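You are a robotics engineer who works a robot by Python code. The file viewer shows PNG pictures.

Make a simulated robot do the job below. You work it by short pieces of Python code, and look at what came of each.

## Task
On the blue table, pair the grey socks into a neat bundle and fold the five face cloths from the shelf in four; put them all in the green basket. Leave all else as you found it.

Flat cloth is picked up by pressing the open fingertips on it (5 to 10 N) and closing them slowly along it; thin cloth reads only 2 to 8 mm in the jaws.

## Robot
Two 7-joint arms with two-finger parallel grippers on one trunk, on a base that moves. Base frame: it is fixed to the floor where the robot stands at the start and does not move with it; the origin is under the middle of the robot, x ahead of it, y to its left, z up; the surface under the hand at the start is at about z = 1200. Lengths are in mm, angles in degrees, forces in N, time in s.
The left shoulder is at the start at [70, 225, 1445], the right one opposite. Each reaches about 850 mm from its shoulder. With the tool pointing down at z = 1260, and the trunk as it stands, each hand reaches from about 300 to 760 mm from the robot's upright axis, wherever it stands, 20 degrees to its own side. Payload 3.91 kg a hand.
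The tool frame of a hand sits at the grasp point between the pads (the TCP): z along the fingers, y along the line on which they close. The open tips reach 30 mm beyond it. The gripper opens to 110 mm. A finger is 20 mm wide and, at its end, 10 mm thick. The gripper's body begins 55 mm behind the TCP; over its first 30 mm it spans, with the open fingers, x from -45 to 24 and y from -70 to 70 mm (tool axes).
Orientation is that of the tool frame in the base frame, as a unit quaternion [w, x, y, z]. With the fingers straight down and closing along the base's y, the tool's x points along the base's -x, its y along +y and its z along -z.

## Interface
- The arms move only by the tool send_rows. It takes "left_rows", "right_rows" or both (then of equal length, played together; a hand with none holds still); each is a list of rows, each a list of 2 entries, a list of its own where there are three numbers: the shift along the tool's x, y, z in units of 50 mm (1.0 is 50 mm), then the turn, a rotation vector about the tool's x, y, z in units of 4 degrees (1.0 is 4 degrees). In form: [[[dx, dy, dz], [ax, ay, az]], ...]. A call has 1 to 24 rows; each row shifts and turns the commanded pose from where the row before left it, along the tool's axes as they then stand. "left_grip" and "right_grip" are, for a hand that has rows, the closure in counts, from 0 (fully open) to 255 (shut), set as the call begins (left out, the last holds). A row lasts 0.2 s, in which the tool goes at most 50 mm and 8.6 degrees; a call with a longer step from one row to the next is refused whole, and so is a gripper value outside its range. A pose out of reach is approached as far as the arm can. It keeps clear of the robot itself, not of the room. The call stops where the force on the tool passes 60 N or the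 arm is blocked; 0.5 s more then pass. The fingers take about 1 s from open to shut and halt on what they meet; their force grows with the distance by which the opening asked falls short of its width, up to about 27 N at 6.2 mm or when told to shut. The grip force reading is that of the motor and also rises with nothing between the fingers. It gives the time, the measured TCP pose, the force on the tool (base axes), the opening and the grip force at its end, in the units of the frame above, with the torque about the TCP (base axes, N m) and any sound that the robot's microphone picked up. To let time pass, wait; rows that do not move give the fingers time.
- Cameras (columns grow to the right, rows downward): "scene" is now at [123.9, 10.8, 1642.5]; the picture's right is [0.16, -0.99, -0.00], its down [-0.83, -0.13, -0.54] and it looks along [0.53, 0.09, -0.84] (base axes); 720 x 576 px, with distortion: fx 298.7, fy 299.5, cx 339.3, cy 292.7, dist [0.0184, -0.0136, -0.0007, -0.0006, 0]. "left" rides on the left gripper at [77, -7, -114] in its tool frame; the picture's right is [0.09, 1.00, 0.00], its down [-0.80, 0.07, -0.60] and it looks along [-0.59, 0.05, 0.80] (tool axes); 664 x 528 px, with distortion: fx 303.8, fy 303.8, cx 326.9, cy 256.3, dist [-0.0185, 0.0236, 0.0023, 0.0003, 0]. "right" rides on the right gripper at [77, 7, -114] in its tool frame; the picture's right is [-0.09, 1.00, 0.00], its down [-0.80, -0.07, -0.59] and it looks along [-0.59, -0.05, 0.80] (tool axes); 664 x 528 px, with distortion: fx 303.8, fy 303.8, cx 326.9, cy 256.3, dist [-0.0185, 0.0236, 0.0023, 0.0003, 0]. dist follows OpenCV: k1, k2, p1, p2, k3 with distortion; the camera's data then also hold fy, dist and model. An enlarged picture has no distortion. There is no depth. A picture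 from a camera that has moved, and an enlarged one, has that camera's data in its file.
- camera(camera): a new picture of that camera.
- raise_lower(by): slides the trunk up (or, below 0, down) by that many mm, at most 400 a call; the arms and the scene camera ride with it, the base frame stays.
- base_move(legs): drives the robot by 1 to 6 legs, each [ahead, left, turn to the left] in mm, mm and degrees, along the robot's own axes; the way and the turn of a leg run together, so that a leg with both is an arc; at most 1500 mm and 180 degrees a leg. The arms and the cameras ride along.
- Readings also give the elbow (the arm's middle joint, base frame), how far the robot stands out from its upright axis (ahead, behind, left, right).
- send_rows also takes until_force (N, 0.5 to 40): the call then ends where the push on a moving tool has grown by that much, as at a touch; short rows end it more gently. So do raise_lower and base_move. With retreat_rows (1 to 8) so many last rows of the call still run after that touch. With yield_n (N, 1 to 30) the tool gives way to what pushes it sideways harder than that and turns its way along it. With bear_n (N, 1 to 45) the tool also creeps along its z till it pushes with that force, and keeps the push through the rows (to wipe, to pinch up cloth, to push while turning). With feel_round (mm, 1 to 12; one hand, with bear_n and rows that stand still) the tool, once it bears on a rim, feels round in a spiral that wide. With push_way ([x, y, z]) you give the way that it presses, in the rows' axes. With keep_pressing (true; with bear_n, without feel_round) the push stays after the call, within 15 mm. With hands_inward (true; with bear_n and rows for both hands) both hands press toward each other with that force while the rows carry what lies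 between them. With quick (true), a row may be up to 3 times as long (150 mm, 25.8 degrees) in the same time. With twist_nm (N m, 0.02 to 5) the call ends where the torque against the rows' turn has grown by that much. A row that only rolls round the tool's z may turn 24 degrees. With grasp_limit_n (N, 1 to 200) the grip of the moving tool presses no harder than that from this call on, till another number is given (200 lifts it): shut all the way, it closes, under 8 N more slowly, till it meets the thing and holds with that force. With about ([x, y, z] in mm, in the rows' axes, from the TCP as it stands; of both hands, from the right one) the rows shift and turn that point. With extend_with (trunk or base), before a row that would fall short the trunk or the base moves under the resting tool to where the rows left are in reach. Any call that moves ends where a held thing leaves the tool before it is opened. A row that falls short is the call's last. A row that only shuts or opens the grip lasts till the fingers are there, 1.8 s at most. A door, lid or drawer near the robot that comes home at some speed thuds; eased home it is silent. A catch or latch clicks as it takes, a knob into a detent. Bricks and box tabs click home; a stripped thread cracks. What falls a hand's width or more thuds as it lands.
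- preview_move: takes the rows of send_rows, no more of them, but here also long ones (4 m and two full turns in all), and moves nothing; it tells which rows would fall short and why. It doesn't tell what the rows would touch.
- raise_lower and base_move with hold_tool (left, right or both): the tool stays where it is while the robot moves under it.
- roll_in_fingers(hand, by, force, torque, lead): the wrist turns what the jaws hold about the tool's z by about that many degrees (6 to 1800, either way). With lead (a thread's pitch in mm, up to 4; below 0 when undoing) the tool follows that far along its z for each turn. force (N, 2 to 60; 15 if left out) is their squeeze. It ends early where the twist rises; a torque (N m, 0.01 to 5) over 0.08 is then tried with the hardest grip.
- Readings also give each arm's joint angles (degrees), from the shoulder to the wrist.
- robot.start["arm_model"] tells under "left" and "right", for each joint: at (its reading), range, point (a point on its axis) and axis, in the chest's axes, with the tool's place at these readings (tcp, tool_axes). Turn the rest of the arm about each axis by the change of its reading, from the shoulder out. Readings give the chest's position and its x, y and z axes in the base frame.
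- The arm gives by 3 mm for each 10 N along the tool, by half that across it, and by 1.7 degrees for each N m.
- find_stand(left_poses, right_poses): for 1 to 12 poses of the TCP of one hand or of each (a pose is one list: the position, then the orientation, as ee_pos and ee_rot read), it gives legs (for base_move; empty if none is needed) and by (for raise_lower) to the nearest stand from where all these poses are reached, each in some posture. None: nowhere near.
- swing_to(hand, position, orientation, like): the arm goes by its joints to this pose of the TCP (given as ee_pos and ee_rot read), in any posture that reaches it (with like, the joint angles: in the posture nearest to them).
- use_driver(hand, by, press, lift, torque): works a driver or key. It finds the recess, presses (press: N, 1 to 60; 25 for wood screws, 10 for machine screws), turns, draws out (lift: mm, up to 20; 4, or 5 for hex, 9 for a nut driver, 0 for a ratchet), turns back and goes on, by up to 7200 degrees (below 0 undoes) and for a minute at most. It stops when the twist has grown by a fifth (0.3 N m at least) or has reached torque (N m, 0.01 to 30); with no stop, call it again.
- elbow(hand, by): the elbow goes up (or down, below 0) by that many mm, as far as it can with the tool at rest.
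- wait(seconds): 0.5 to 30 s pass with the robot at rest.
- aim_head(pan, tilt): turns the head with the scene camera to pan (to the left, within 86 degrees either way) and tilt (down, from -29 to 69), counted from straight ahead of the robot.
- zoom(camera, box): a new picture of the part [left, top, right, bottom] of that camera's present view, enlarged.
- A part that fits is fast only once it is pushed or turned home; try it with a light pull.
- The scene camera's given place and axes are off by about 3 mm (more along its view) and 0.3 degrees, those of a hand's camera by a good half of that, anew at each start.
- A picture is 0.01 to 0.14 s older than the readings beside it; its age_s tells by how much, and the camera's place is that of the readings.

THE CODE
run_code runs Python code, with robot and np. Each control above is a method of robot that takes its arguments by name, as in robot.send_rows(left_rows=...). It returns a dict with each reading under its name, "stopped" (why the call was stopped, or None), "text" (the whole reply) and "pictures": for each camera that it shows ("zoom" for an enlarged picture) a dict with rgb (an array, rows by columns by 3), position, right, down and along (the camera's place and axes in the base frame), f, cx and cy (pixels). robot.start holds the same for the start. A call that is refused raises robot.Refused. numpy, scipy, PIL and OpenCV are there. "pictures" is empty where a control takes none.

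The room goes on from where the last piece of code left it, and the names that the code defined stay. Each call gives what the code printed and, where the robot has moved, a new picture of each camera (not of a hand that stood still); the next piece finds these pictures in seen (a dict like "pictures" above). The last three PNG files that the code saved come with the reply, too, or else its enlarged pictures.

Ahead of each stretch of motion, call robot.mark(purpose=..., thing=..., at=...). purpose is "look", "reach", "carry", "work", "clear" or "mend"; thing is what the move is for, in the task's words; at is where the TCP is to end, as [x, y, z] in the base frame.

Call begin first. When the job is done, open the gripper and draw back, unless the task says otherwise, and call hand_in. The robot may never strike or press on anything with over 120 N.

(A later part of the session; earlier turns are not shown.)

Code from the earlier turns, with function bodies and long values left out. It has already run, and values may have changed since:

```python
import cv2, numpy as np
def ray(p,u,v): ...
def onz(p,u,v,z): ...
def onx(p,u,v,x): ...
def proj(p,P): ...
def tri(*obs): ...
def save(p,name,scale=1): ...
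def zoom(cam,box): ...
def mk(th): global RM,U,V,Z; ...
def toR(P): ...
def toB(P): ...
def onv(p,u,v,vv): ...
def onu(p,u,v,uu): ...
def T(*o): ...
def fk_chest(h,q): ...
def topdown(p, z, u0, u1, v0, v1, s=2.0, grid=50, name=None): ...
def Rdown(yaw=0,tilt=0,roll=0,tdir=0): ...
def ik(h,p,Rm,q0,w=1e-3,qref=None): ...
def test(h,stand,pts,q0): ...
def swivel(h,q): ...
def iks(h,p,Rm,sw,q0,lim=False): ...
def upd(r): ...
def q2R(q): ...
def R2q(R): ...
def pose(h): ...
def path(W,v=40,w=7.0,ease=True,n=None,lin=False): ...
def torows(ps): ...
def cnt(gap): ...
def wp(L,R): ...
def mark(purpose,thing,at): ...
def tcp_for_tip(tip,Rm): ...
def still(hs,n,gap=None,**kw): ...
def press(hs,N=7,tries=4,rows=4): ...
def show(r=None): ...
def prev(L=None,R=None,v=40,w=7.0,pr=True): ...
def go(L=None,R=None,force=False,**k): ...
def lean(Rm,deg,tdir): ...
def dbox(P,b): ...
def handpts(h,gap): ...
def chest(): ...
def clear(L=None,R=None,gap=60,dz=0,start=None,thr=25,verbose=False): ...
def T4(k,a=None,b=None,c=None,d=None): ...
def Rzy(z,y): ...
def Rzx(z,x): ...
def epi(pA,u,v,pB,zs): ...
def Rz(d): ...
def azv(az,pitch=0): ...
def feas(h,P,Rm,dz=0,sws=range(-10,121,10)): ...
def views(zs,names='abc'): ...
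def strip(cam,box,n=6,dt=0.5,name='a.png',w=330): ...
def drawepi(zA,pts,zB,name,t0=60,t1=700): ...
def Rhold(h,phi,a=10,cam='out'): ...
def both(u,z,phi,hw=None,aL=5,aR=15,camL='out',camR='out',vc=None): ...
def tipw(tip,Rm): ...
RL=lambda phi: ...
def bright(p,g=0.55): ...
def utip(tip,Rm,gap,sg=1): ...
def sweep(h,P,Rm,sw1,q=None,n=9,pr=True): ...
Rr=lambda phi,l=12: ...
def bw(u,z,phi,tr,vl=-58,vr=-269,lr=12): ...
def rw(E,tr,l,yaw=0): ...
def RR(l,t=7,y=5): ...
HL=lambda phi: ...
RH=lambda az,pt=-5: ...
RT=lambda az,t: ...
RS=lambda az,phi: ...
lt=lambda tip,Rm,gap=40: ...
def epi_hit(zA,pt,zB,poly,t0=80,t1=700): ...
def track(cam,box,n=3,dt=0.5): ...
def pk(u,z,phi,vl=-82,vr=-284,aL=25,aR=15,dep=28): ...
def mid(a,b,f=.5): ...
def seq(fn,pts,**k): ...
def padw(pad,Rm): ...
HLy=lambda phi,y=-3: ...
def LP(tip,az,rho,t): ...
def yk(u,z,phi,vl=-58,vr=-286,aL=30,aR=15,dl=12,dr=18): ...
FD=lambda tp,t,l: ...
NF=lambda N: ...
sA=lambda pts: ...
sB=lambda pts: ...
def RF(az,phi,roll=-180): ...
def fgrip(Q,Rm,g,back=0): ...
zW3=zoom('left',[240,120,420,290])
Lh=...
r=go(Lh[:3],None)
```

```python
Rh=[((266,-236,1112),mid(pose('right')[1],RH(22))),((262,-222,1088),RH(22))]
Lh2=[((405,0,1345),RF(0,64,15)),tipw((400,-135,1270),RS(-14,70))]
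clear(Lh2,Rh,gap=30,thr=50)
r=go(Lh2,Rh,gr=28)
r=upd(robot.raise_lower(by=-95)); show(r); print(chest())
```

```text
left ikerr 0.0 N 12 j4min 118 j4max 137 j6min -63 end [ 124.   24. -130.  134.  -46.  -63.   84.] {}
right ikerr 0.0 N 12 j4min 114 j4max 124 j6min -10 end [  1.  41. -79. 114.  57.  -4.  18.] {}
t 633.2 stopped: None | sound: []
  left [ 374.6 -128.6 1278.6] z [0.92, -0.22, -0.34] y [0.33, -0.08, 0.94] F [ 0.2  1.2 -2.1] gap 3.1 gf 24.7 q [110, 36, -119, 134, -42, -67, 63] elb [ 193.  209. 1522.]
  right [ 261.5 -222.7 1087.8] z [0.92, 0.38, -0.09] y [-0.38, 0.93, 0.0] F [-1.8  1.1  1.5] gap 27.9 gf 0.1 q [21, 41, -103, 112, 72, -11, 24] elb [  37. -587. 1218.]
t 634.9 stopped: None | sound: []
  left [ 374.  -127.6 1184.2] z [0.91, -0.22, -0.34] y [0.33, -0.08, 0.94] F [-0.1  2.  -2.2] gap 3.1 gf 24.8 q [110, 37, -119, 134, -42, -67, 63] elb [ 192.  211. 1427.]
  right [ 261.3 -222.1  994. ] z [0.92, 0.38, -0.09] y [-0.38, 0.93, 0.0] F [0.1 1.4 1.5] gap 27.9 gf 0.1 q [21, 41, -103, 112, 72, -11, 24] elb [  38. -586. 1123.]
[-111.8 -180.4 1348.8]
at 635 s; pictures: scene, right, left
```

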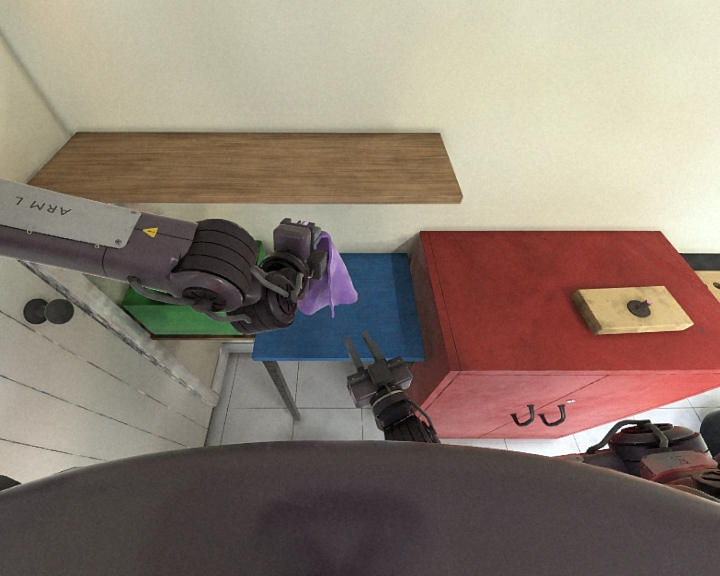

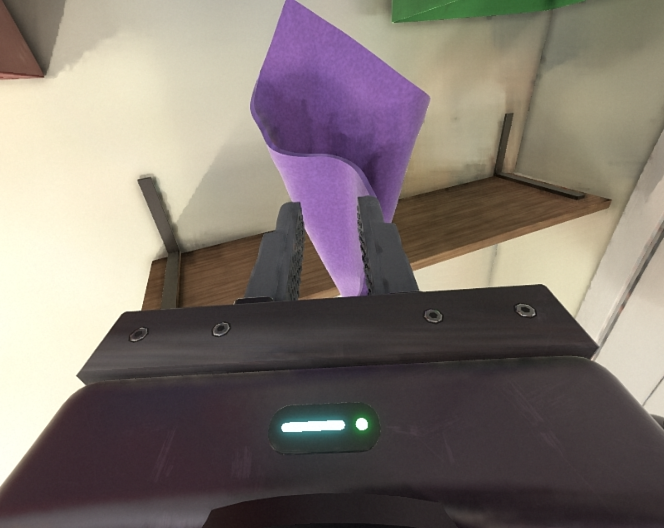

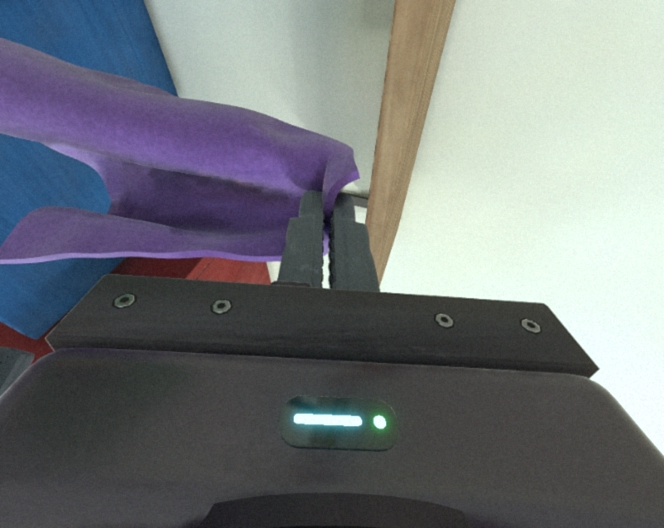

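```python
print(feas('left',*pose('left'),sws=(40,50,60,70)))
mark('reach','purple face cloth',(340,-165,985))
r=upd(robot.elbow(hand='left',by=-250)); show(r)
zA=zoom('scene',[255,205,385,345]); save(bright(zA),'a.png',1.2)
zB=zoom('right',[220,0,460,260]); save(bright(zB),'b.png',1.2)
zC=zoom('left',[0,20,380,320]); save(bright(zC),'c.png',1.2)
```

```text
[(40, [16, 28, -53, 133, 47, -61, -89]), (50, [23, 34, -60, 133, 46, -63, -79]), (60, [33, 41, -68, 134, 43, -65, -67]), (70, [44, 46, -77, 134, 37, -67, -52])]
t 637.5 stopped: None | sound: []
  left [ 374.4 -127.9 1184.5] z [0.91, -0.22, -0.34] y [0.33, -0.08, 0.94] F [-0.4  1.8 -2.4] gap 3.1 gf 24.6 q [42, 44, -76, 134, 41, -67, -58] elb [ 109.  242. 1183.]
  right [ 261.6 -222.2  993.3] z [0.92, 0.38, -0.09] y [-0.38, 0.93, 0.0] F [-0.6  0.6  2.3] gap 27.9 gf 0.0 q [21, 41, -103, 112, 72, -11, 24] elb [  38. -586. 1124.]
at 638 s; pictures: scene, a.png, b.png, c.png
```

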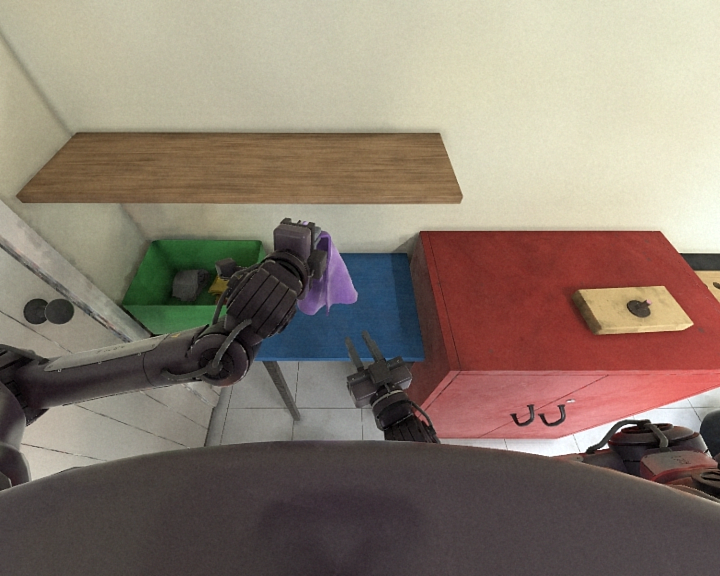

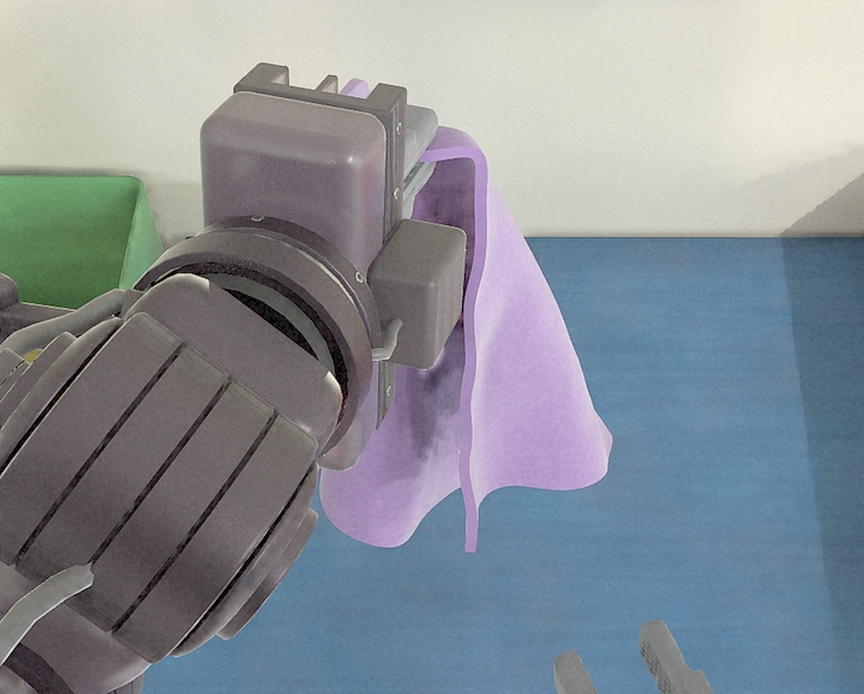

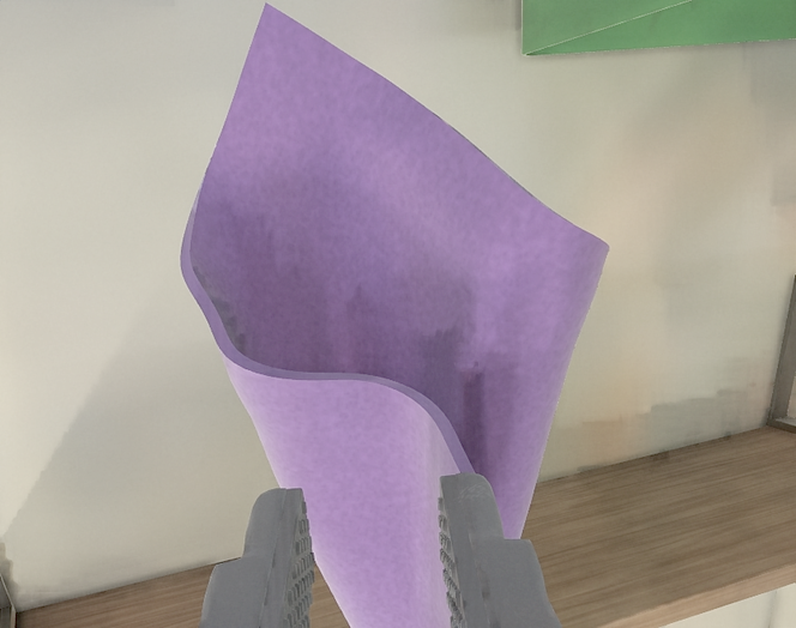

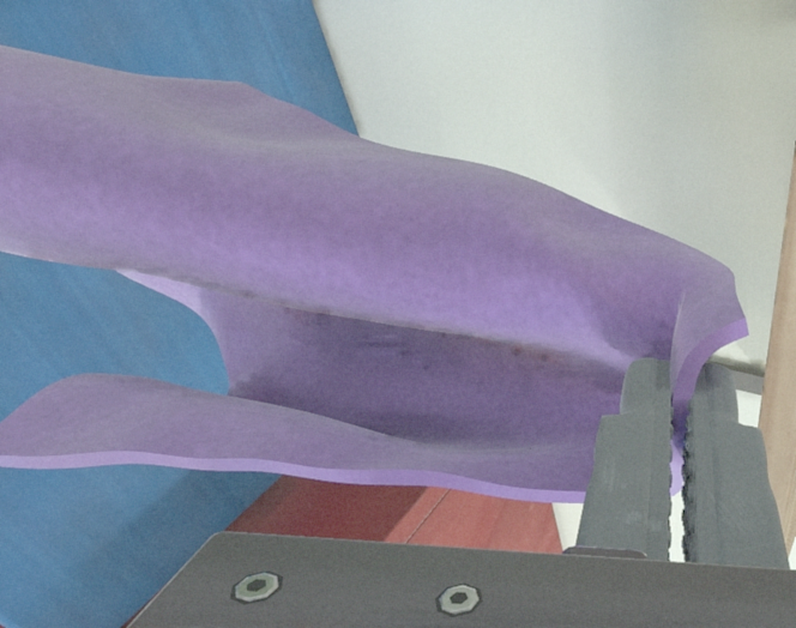

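```python
s12=lambda pts:[(x/1.2,y/1.2) for x,y in pts]
eC=s12([(580,497),(500,490),(420,477),(300,470),(150,458),(0,462),(-60,464)])
for p_ in s12([(481,165),(480,250),(470,330),(466,400),(466,460),(472,510),(471,551)]): print('edge',epi_hit(zA,p_,zC,eC,300,900))
lB=s12([(500,530),(468,475),(445,425),(415,390),(375,377),(310,375),(260,370),(225,345),(205,305),(185,265),(187,230)])
for p_ in s12([(471,551),(477,510),(490,490),(540,488),(590,484),(607,465)]): print('low',epi_hit(zA,p_,zB,lB,300,900))
lC=s12([(-60,464),(0,430),(50,388),(90,374),(150,380)])
for p_ in lB[1:5]: print('lowB',epi_hit(zB,p_,zC,lC,100,400))
drawepi(zA,s12([(471,551)]),zB,'e',300,900)
```

```text
edge (array([ 401., -161., 1162.]), np.float64(52.5))
edge (array([ 381., -161., 1138.]), np.float64(0.2))
edge (array([ 371., -156., 1104.]), np.float64(0.3))
edge (array([ 360., -154., 1073.]), np.float64(0.2))
edge (array([ 352., -153., 1043.]), np.float64(0.6))
edge (array([ 343., -155., 1018.]), np.float64(0.5))
edge (array([ 335., -154.,  999.]), np.float64(0.4))
low (array([ 322., -155., 1020.]), np.float64(6.5))
low (array([ 352., -157., 1003.]), np.float64(0.4))
low (array([ 372., -162.,  988.]), np.float64(0.4))
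low (array([ 378., -184.,  981.]), np.float64(0.7))
low (array([ 383., -207.,  977.]), np.float64(0.4))
low (array([ 420., -218.,  937.]), np.float64(0.1))
lowB (array([ 368., -144., 1021.]), np.float64(0.6))
lowB (array([ 371., -151., 1002.]), np.float64(0.4))
lowB (array([ 377., -159.,  990.]), np.float64(0.1))
lowB (array([ 386., -169.,  985.]), np.float64(2.8))
at 638 s; pictures: e1.png, e2.png
```

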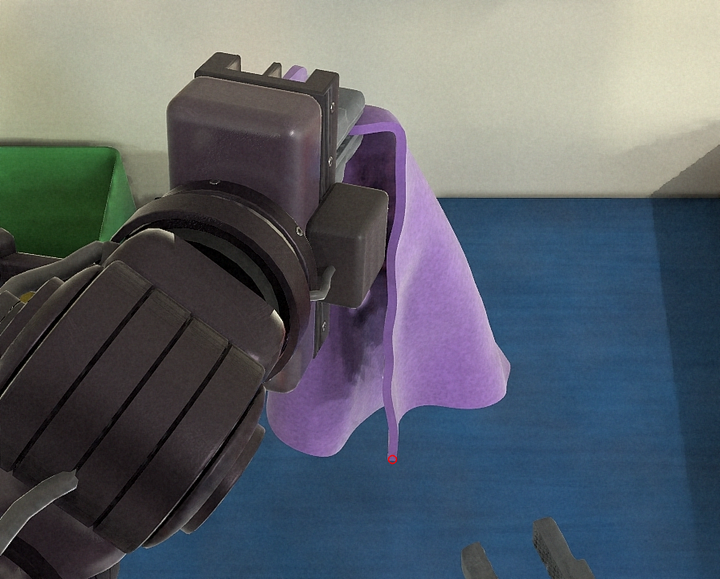

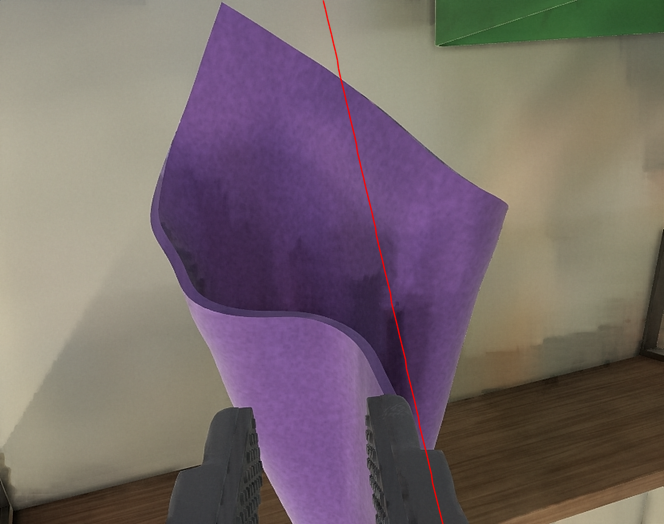

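```python
for az in (5,10,14):
    w=tipw((318,-156,1018),RH(az)); print(az,prev(None,[w]),prev(None,[w,tipw((360,-150,1014),RH(az))]))
az=10
mark('reach','purple face cloth',tipw((360,-150,1014),RH(az))[0])
r=go(None,[tipw((316,-159,1018),RH(az))],v=22)
zA=zoom('scene',[295,270,375,350]); save(bright(zA),'a.png',1.2)
zB=zoom('right',[230,90,430,290]); save(bright(zB),'b.png',1.2)
zC=zoom('left',[0,140,200,320]); save(bright(zC),'c.png',1.2)
```

```text
5 True True
10 True True
14 True True
t 642.2 stopped: None | sound: []
  left [ 374.2 -127.2 1184.4] z [0.91, -0.22, -0.34] y [0.33, -0.08, 0.94] F [-0.5  2.5 -2.4] gap 3.1 gf 24.8 q [42, 44, -76, 134, 41, -67, -58] elb [ 109.  242. 1182.]
  right [ 286.5 -164.2 1020.5] z [0.98, 0.17, -0.08] y [-0.17, 0.98, -0.0] F [-0.6  0.7  0.3] gap 27.9 gf 0.2 q [6, 21, -83, 107, 73, -12, 5] elb [ -12. -493. 1063.]
at 642 s; pictures: scene, right, a.png, b.png, c.png
```

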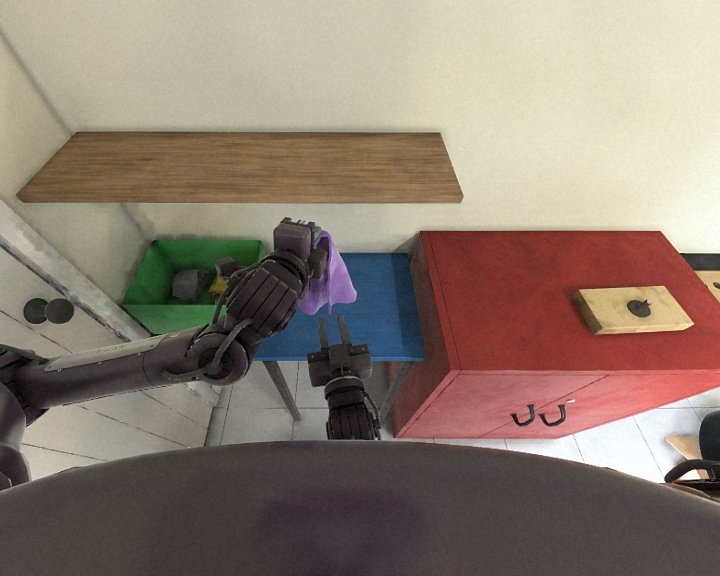

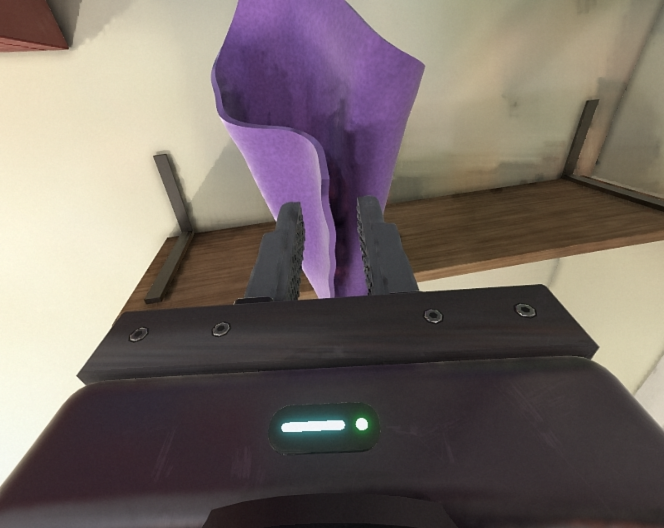

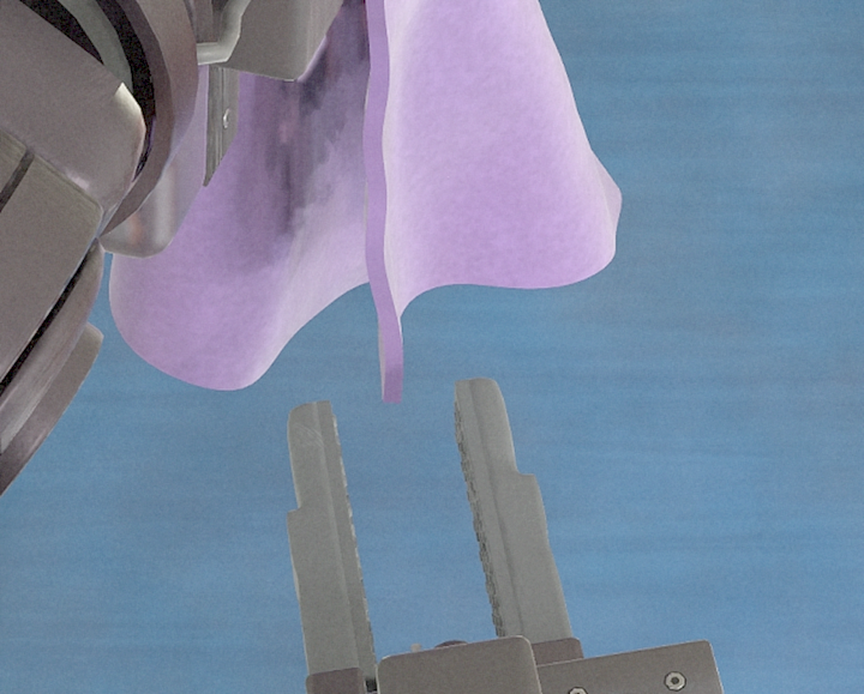

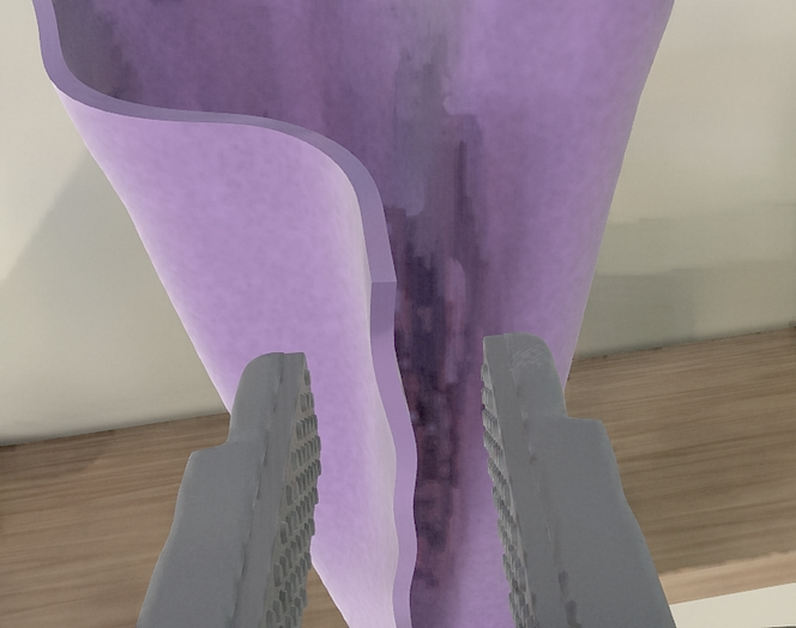

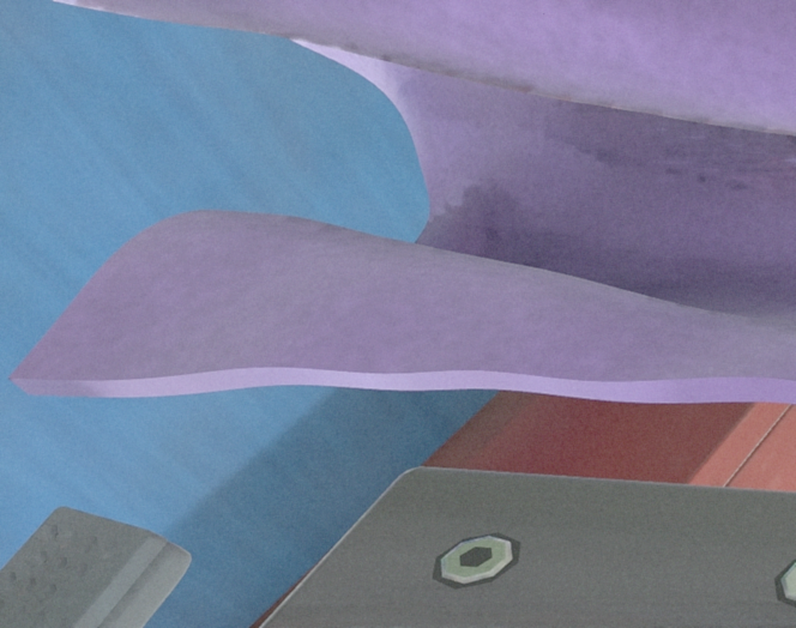

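```python
C1,e=T((zA,392/1.2,402/1.2),(zB,383/1.2,282/1.2),(zC,19/1.2,386/1.2)); print(C1,e)
print(T((zA,392/1.2,402/1.2),(zB,383/1.2,282/1.2)),T((zB,383/1.2,282/1.2),(zC,19/1.2,386/1.2)),T((zA,392/1.2,402/1.2),(zC,19/1.2,386/1.2)))
Pr,Rr=pose('right')
print('tool',((C1-Pr)@Rr).round(1))
print('left finger tip lower/upper inner',((T((zA,329/1.2,402/1.2),(zC,163/1.2,533/1.2))[0]-Pr)@Rr).round(1), ((T((zB,485/1.2,336/1.2),(zC,60/1.2,507/1.2))[0]-Pr)@Rr).round(1))
```

```text
[ 329.5 -157.1 1003. ] [2.6, 0.9, 2.8]
(array([ 330.1, -158.2, 1004.1]), [1.2, 1.2]) (array([ 328.4, -155.9, 1002.8]), [1.5, 1.5]) (array([ 331. , -158.1,  999. ]), [2.3, 2.3])
tool [13.8 -0.5 44.8]
left finger tip lower/upper inner [-31.9  10.1  23.4] [ 0.5  7.5 31. ]
at 642 s; pictures: none, as the robot has not moved
```

```python
Pg=Pr+Rr@np.array([-1,-2,40.])
r=go(None,[(Pg,RH(10))],v=14,quiet=True)
r=still(['right'],6,gap=0); show(r)
zA=zoom('scene',[295,265,375,345]); save(bright(zA),'a.png',1.0)
zB=zoom('right',[230,110,430,290]); save(bright(zB),'b.png',1.0)
zC=zoom('left',[0,140,200,320]); save(bright(zC),'c.png',1.0)
```

```text
t 645.2 stopped: None | sound: []
  left [ 374.3 -127.2 1184.3] z [0.91, -0.22, -0.34] y [0.33, -0.08, 0.94] F [-0.8  1.9 -2.4] gap 3.1 gf 24.6 q [42, 44, -76, 134, 41, -67, -58] elb [ 109.  242. 1183.]
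  right [ 326.8 -159.1 1017.4] z [0.98, 0.18, -0.08] y [-0.18, 0.98, -0.0] F [-2.3  0.   1. ] gap 3.1 gf 26.7 q [7, 19, -76, 103, 65, -13, 8] elb [  -6. -483. 1061.]
at 645 s; pictures: scene, right, a.png, b.png, c.png
```

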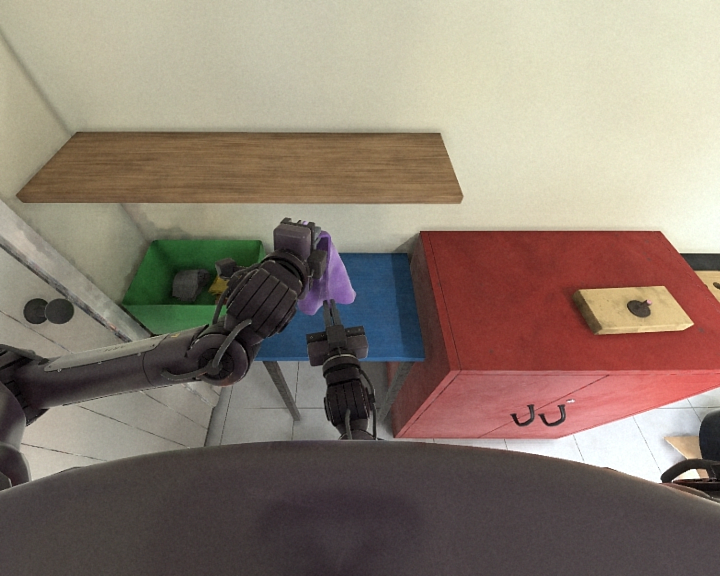

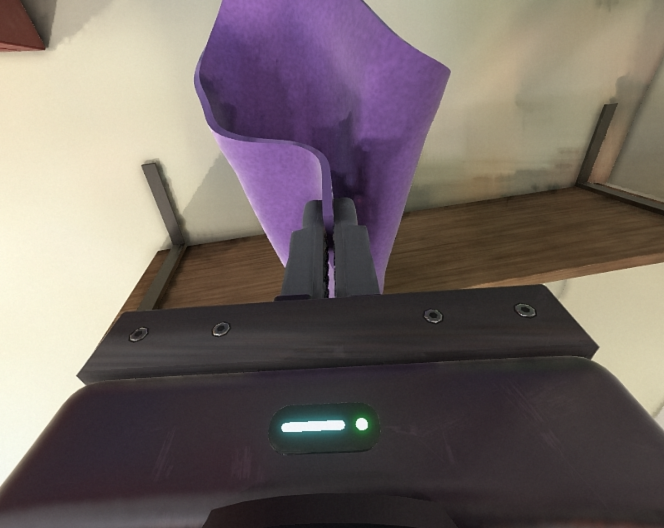

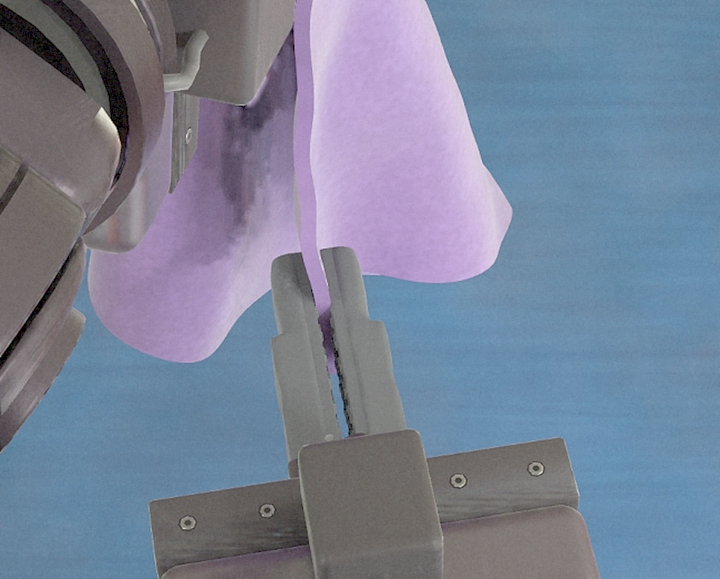

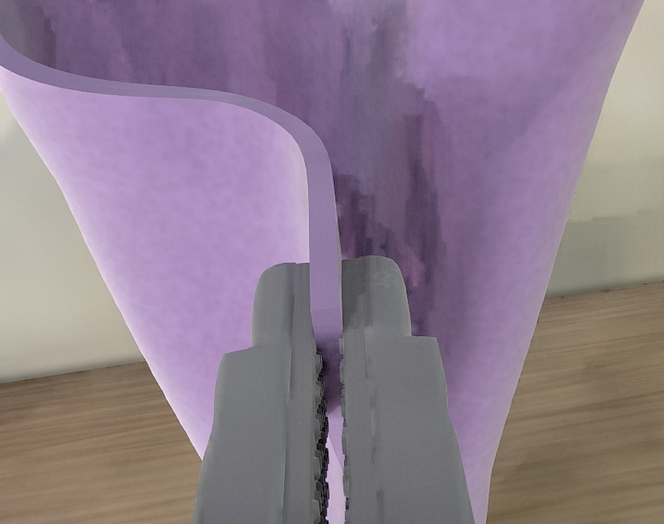

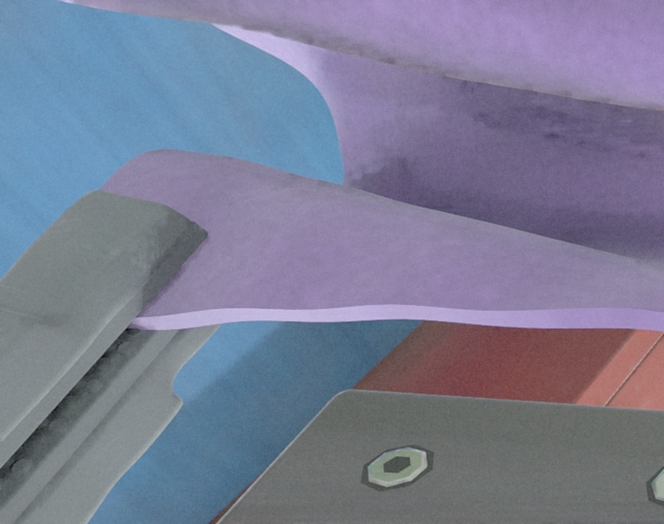

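```python
KW=dict(vl=-78,vr=-268,dl=15,dr=21)
a,b=yk(310,1075,48,**KW)
(Pl,Rl),(Pr,Rr)=pose('left'),pose('right')
Lm=((Pl+a[0])/2+[0,8,6],mid(Rl,a[1])); Rm_=((Pr+b[0])/2+[0,-14,-8],mid(Rr,b[1]))
Ls,Rs=[Lm,a],[Rm_,b]
pa=path(wp(Ls,Rs),30,7,False)
hl=np.vstack(list(handpts('left',4).values())); hr=np.vstack(list(handpts('right',4).values()))
for (p1,R1),(p2,R2) in zip(pa['left'],pa['right']):
    A=hl[:,:3]@R1.T+p1;B=hr[:,:3]@R2.T+p2
    D=np.linalg.norm(A[:,None]-B[None],axis=2)-hl[:,3][:,None]-hr[:,3][None]
    print(round(np.linalg.norm(p1+22*R1[:,2]-p2-20*R2[:,2])),round(D.min()),end=' | ')
print(); print(prev(Ls,Rs)); clear(Ls,Rs,gap=4,thr=40)
mark('work','purple face cloth',a[0])
r=go(Ls,Rs,v=25)
zA=zoom('scene',[250,240,440,400]); save(bright(zA),'a.png',1.2)
```

```text
170 71 | 164 66 | 161 64 | 159 66 | 158 70 | 159 74 | 161 82 | 164 92 | 167 104 | 172 116 | 177 130 | 183 144 | 190 158 | 197 172 | 
True
left ikerr 0.0 N 14 j4min 134 j4max 140 j6min -67 end [ 10.  72. -38. 139. -20. -31.   4.] {('fore', 'lwall'): (36, 13), ('upper', 'lwall'): (39, 13)}
right ikerr 0.1 N 14 j4min 103 j4max 139 j6min -63 end [ -3.  43. -27. 139. -25. -63. -17.] {}
t 648.5 stopped: None | sound: []
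  left [ 301.7  -64.1 1082.5] z [0.64, -0.5, -0.58] y [0.67, 0.0, 0.74] F [-0.2 -1.9 -2.5] gap 3.1 gf 25.2 q [-10, 57, -14, 139, -33, -33, -3] elb [ -55.  294. 1181.]
  right [ 303.9 -275.2 1081.6] z [0.71, 0.26, -0.65] y [-0.67, 0.0, -0.74] F [-0.2  3.3 -0.1] gap 3.1 gf 26.7 q [28, 59, -54, 140, -34, -61, 16] elb [  45. -653. 1205.]
at 649 s; pictures: scene, right, left, a.png
```

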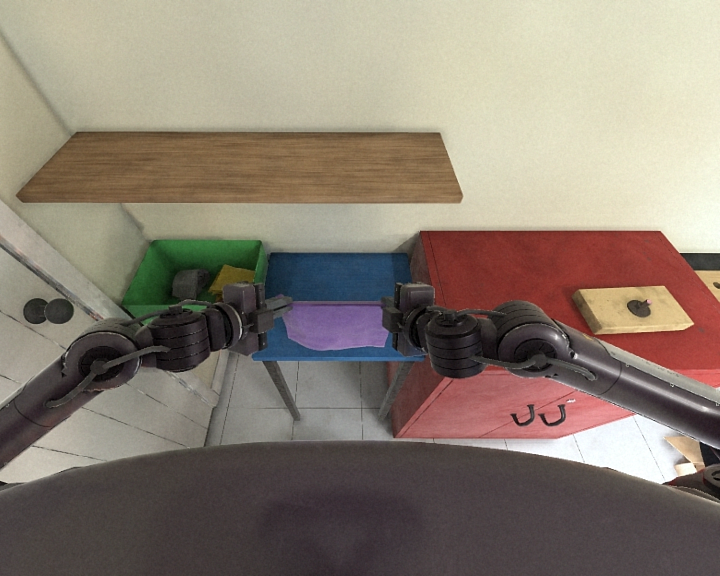

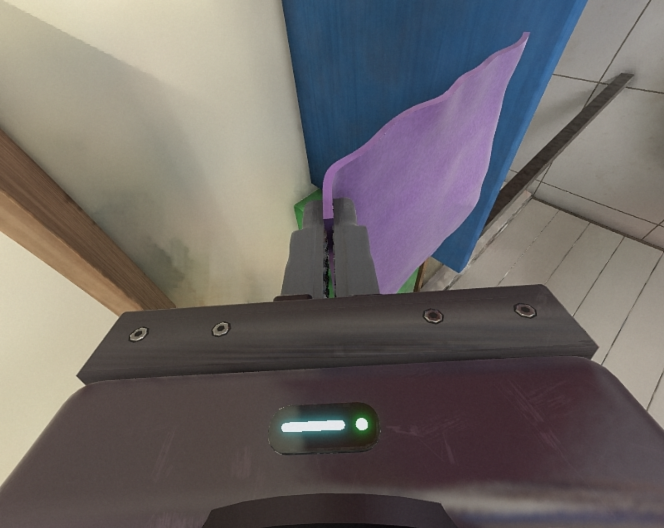

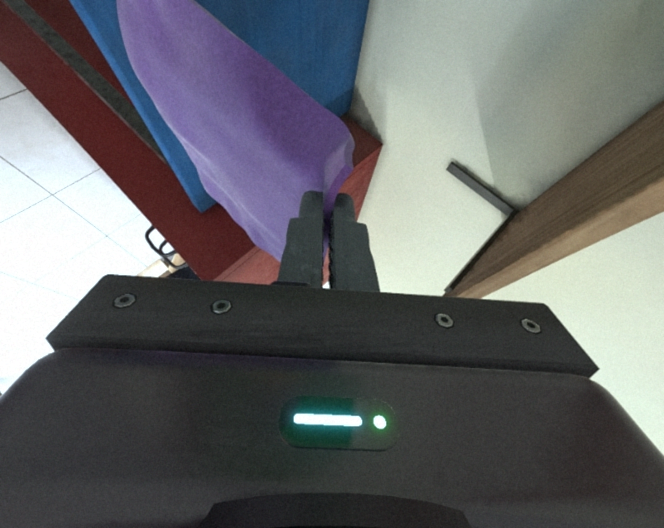

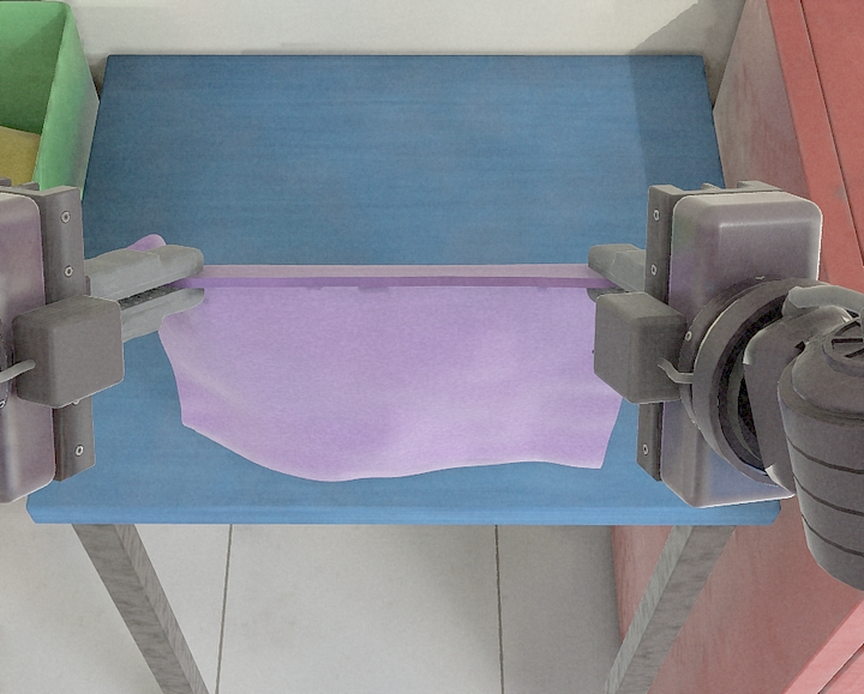

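```python
KW=dict(vl=-80,vr=-267,dl=15,dr=21)
Ls,Rs=seq(yk,[(255,1048,38),(238,950,28),(320,900,28),(425,858,30),(492,840,35)],**KW)
print(prev(Ls,Rs)); clear(Ls,Rs,gap=4,thr=30)
mark('work','purple face cloth',Ls[-1][0])
r=go(Ls,Rs,v=24)
zA=zoom('scene',[240,250,440,410]); save(bright(zA),'a.png',1.2)
```

```text
True
left ikerr 0.0 N 16 j4min 66 j4max 143 j6min -33 end [ 33.  31. -54.  66. -30.  -9. -15.] {('fing', 'table'): (17, 15), ('cam', 'bF'): (11, 15), ('cam', 'bR'): (11, 15)}
right ikerr 0.1 N 16 j4min 70 j4max 142 j6min -61 end [ 41.  29. -70.  70. -22. -28.  -3.] {('fing', 'table'): (14, 15)}
t 654.7 stopped: None | sound: []
  left [486.3 -63.8 849.2] z [0.49, -0.5, -0.71] y [0.82, -0.01, 0.57] F [-0.6 -2.1 -2.5] gap 3.1 gf 25.0 q [26, 25, -37, 66, -36, -16, -27] elb [  87.  161. 1106.]
  right [ 487.  -275.2  845.6] z [0.55, 0.26, -0.79] y [-0.82, 0.01, -0.57] F [-2.3  2.8 -0.4] gap 3.1 gf 27.2 q [36, 29, -62, 72, -22, -30, -8] elb [ 123. -533. 1134.]
at 655 s; pictures: scene, right, left, a.png
```

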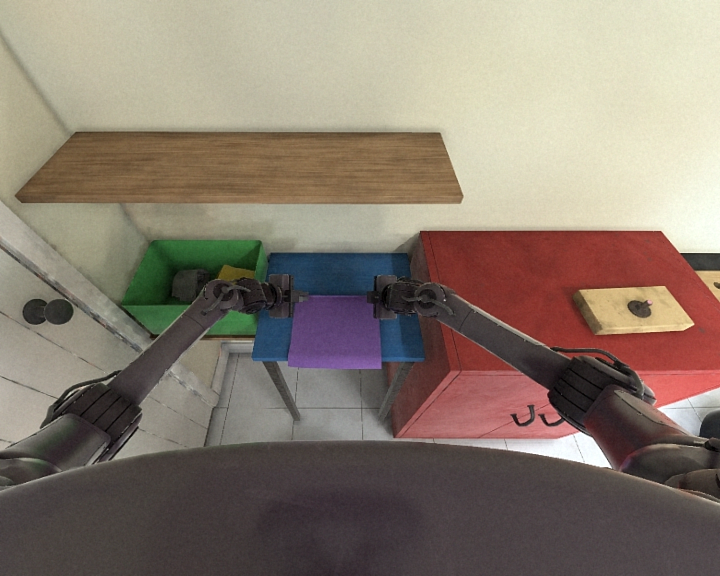

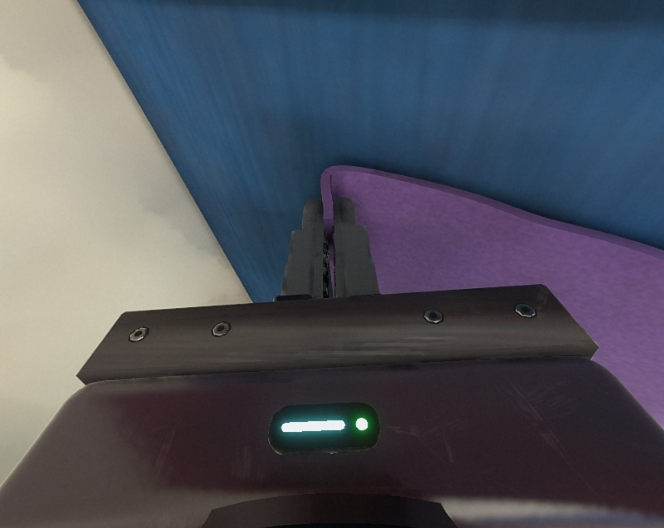

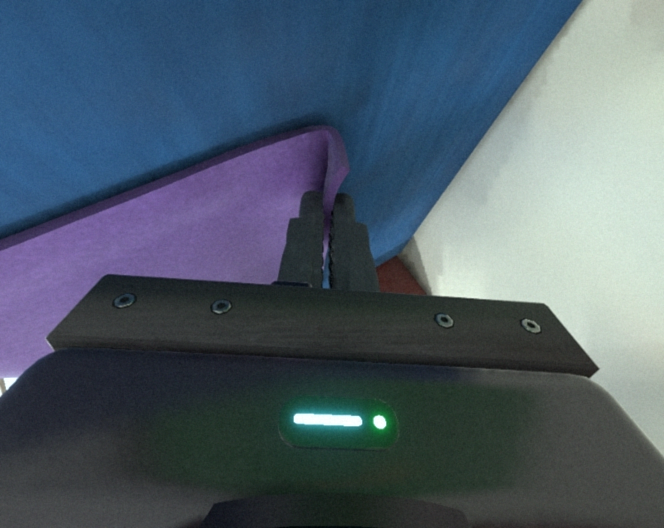

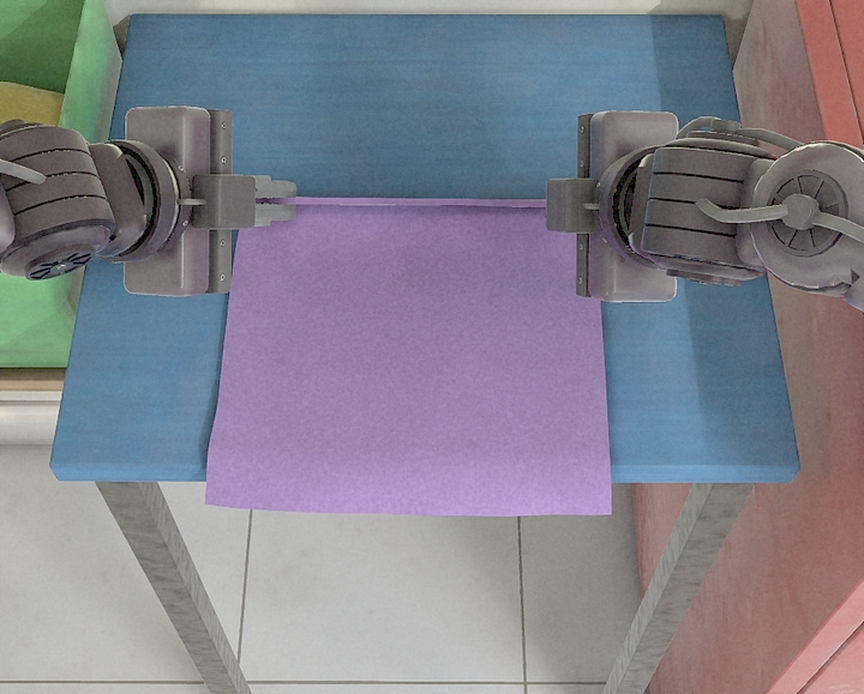

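```python
for nm,p_,z in (('NL',(205,504),797),('NM',(420,515),795),('NR',(611,514),797),('L1',(214,420),804),('L2',(230,290),806),('R1',(608,430),804),('R2',(602,310),804),('tabL',(51,464),801),('tabR',(799,465),801)):
    print(nm,toR(onz(zA,p_[0]/1.2,p_[1]/1.2,z)).round(0))
print('top edge',toR(onz(zA,420/1.2,203/1.2,840)).round(0),'ltip',toR(onz(zA,296/1.2,200/1.2,836)).round(0))
zC=zoom('left',[0,90,400,330]); zB=zoom('right',[280,130,664,330])
for p_ in ((5,248),(150,193),(300,130)): print('Lside',toR(onz(seen['left'],*p_,803)).round(0))
for p_ in ((350,168),(520,213),(660,252)): print('Rside',toR(onz(seen['right'],*p_,803)).round(0))
```

```text
NL [302. -43. 797.]
NM [ 296. -174.  795.]
NR [ 297. -289.  797.]
L1 [354. -45. 804.]
L2 [446. -46. 806.]
R1 [ 348. -290.  804.]
R2 [ 433. -292.  804.]
tabL [325.  53. 801.]
tabR [ 327. -406.  801.]
top edge [ 493. -172.  840.] ltip [498. -89. 836.]
Lside [385. -43. 803.]
Lside [433. -45. 803.]
Lside [502. -44. 803.]
Rside [ 500. -285.  803.]
Rside [ 421. -289.  803.]
Rside [ 379. -290.  803.]
at 655 s; pictures: 1013_zoom.png, 1014_zoom.png
```

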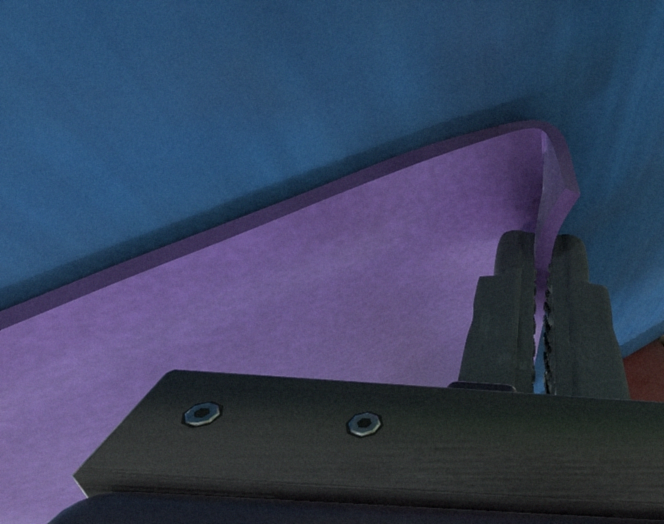

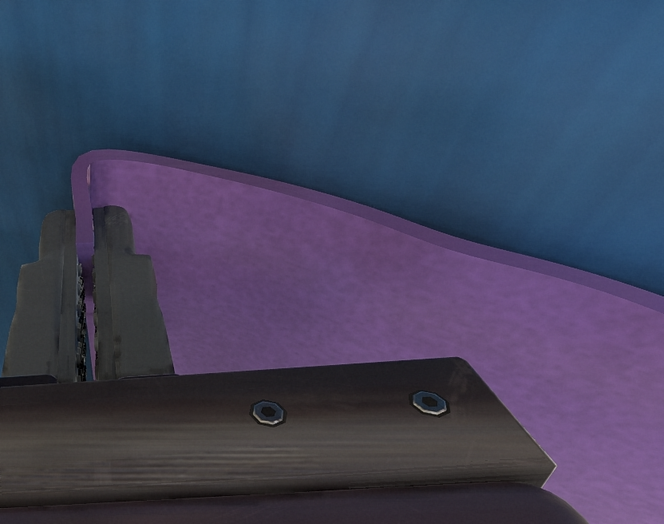

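```python
KW=dict(vl=-81,vr=-269,dl=15,dr=21); e=296
Ls,Rs=seq(yk,[(e+170,882,35),(e+116,912,38),(e+54,885,42),(e+6,832,48)],**KW)
print(prev(Ls,Rs)); clear(Ls,Rs,gap=4,thr=20)
mark('work','purple face cloth',Ls[-1][0])
r=go(Ls,Rs,v=20)
zA=zoom('scene',[260,290,420,410]); save(bright(zA),'a.png',1.2)
```

```text
True
left ikerr 0.0 N 10 j4min 65 j4max 105 j6min -22 end [ -5.  46. -50. 101.   3. -11. -34.] {('fing', 'table'): (15, 9), ('cam', 'bF'): (12, 0), ('cam', 'bR'): (12, 0)}
right ikerr 0.0 N 10 j4min 71 j4max 107 j6min -43 end [ 17.  45. -83. 101.  29. -34. -30.] {('fing', 'table'): (11, 9)}
t 659.3 stopped: None | sound: []
  left [294.8 -66.5 837.8] z [0.65, -0.5, -0.58] y [0.67, 0.0, 0.75] F [-1.6 -0.9 -3. ] gap 3.1 gf 24.8 q [-12, 40, -38, 100, -3, -11, -42] elb [ -82.  227. 1113.]
  right [ 296.  -277.1  837.2] z [0.71, 0.26, -0.65] y [-0.67, -0.01, -0.74] F [-1.5  2.2  1.8] gap 3.1 gf 27.0 q [17, 45, -82, 102, 29, -34, -30] elb [  23. -604. 1133.]
at 659 s; pictures: scene, right, left, a.png
```

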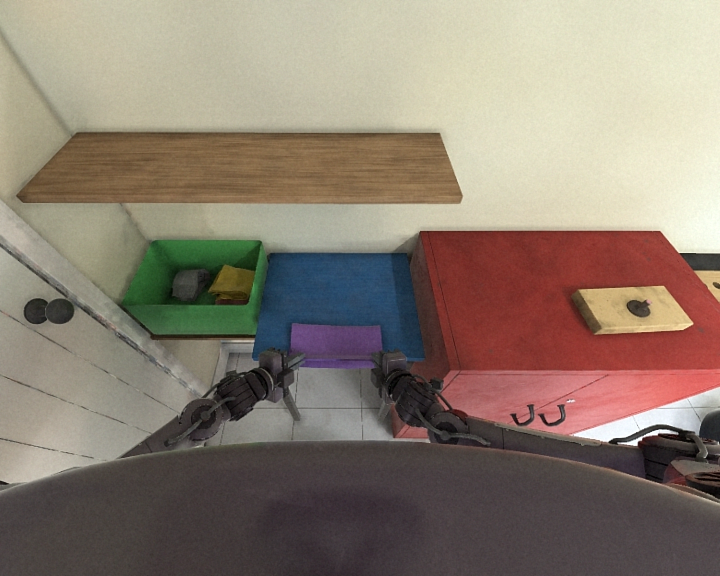

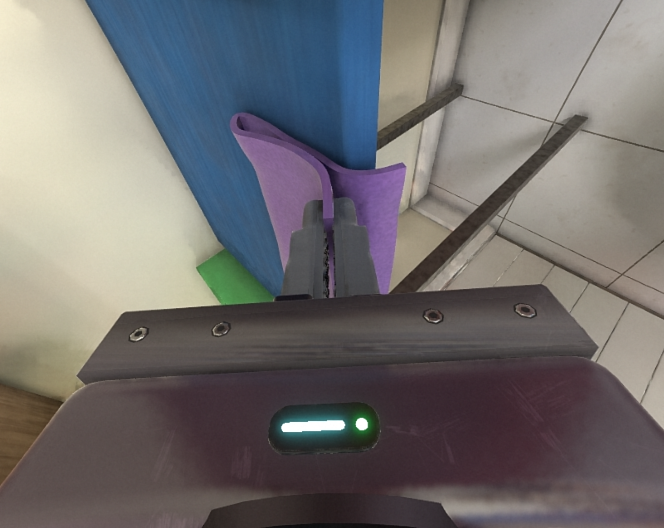

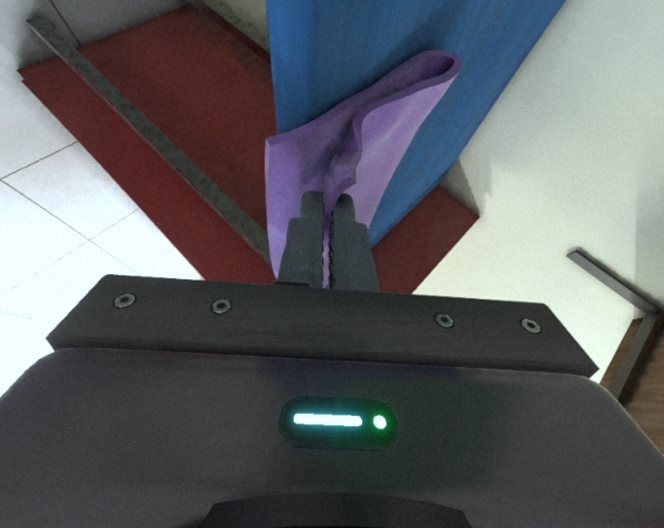

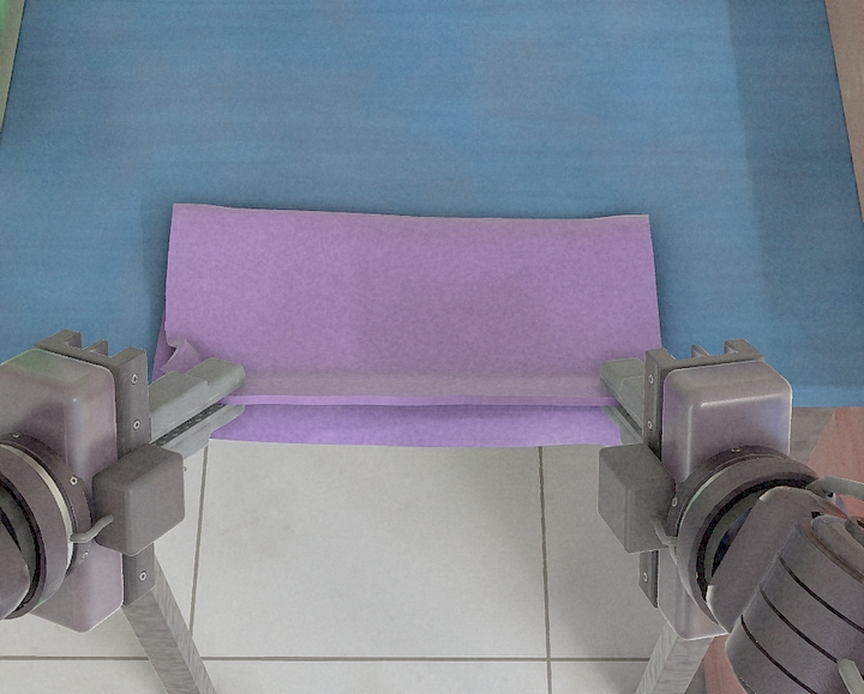

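```python
(Pl,Rl),(Pr,Rr)=pose('left'),pose('right')
Ls=[(Pl+[-32,14,6],Rl),((246,-50,845),mid(Rl,HL(72))),((232,-55,835),HL(74))]
Rs=[(Pr+[-32,-12,10],Rr),((305,-310,885),lean(Rdown(45,25),24,90)),((350,-290,885),RR(14,10,0))]
print(prev(Ls,Rs)); clear(Ls,Rs,gap=38,thr=25)
mark('clear','purple face cloth',Ls[-1][0])
r=still(['left','right'],3,gap=18)
r=go(Ls,Rs,v=22)
zA=zoom('scene',[260,290,420,410]); save(bright(zA),'a.png',1.2)
topdown(zA,807,270,470,-330,-10,s=3,grid=20,name='td.png');
```

```text
True
left ikerr 0.0 N 19 j4min 92 j4max 106 j6min -11 end [-35.   8. -28.  92.  30.  17. -83.] {('fing', 'table'): (15, 0)}
right ikerr 0.0 N 19 j4min 90 j4max 114 j6min -40 end [ 30.  34. -49.  90. -67. -39. 115.] {('fing', 'table'): (14, 0)}
t 664.8 stopped: None | sound: []
  left [231.9 -55.3 834.7] z [0.96, 0.0, -0.27] y [0.27, 0.0, 0.96] F [ 0.2  1.6 -1.7] gap 18.0 gf 0.0 q [-27, 18, -44, 90, 48, 11, -72] elb [-166.  123. 1084.]
  right [ 350.3 -290.   884.2] z [0.17, 0.24, -0.96] y [0.01, 0.97, 0.24] F [-2.3 -2.4 -1.4] gap 18.0 gf 0.0 q [26, 31, -42, 91, -70, -43, 113] elb [  86. -550. 1119.]
at 665 s; pictures: scene, right, left, a.png, td.png
```

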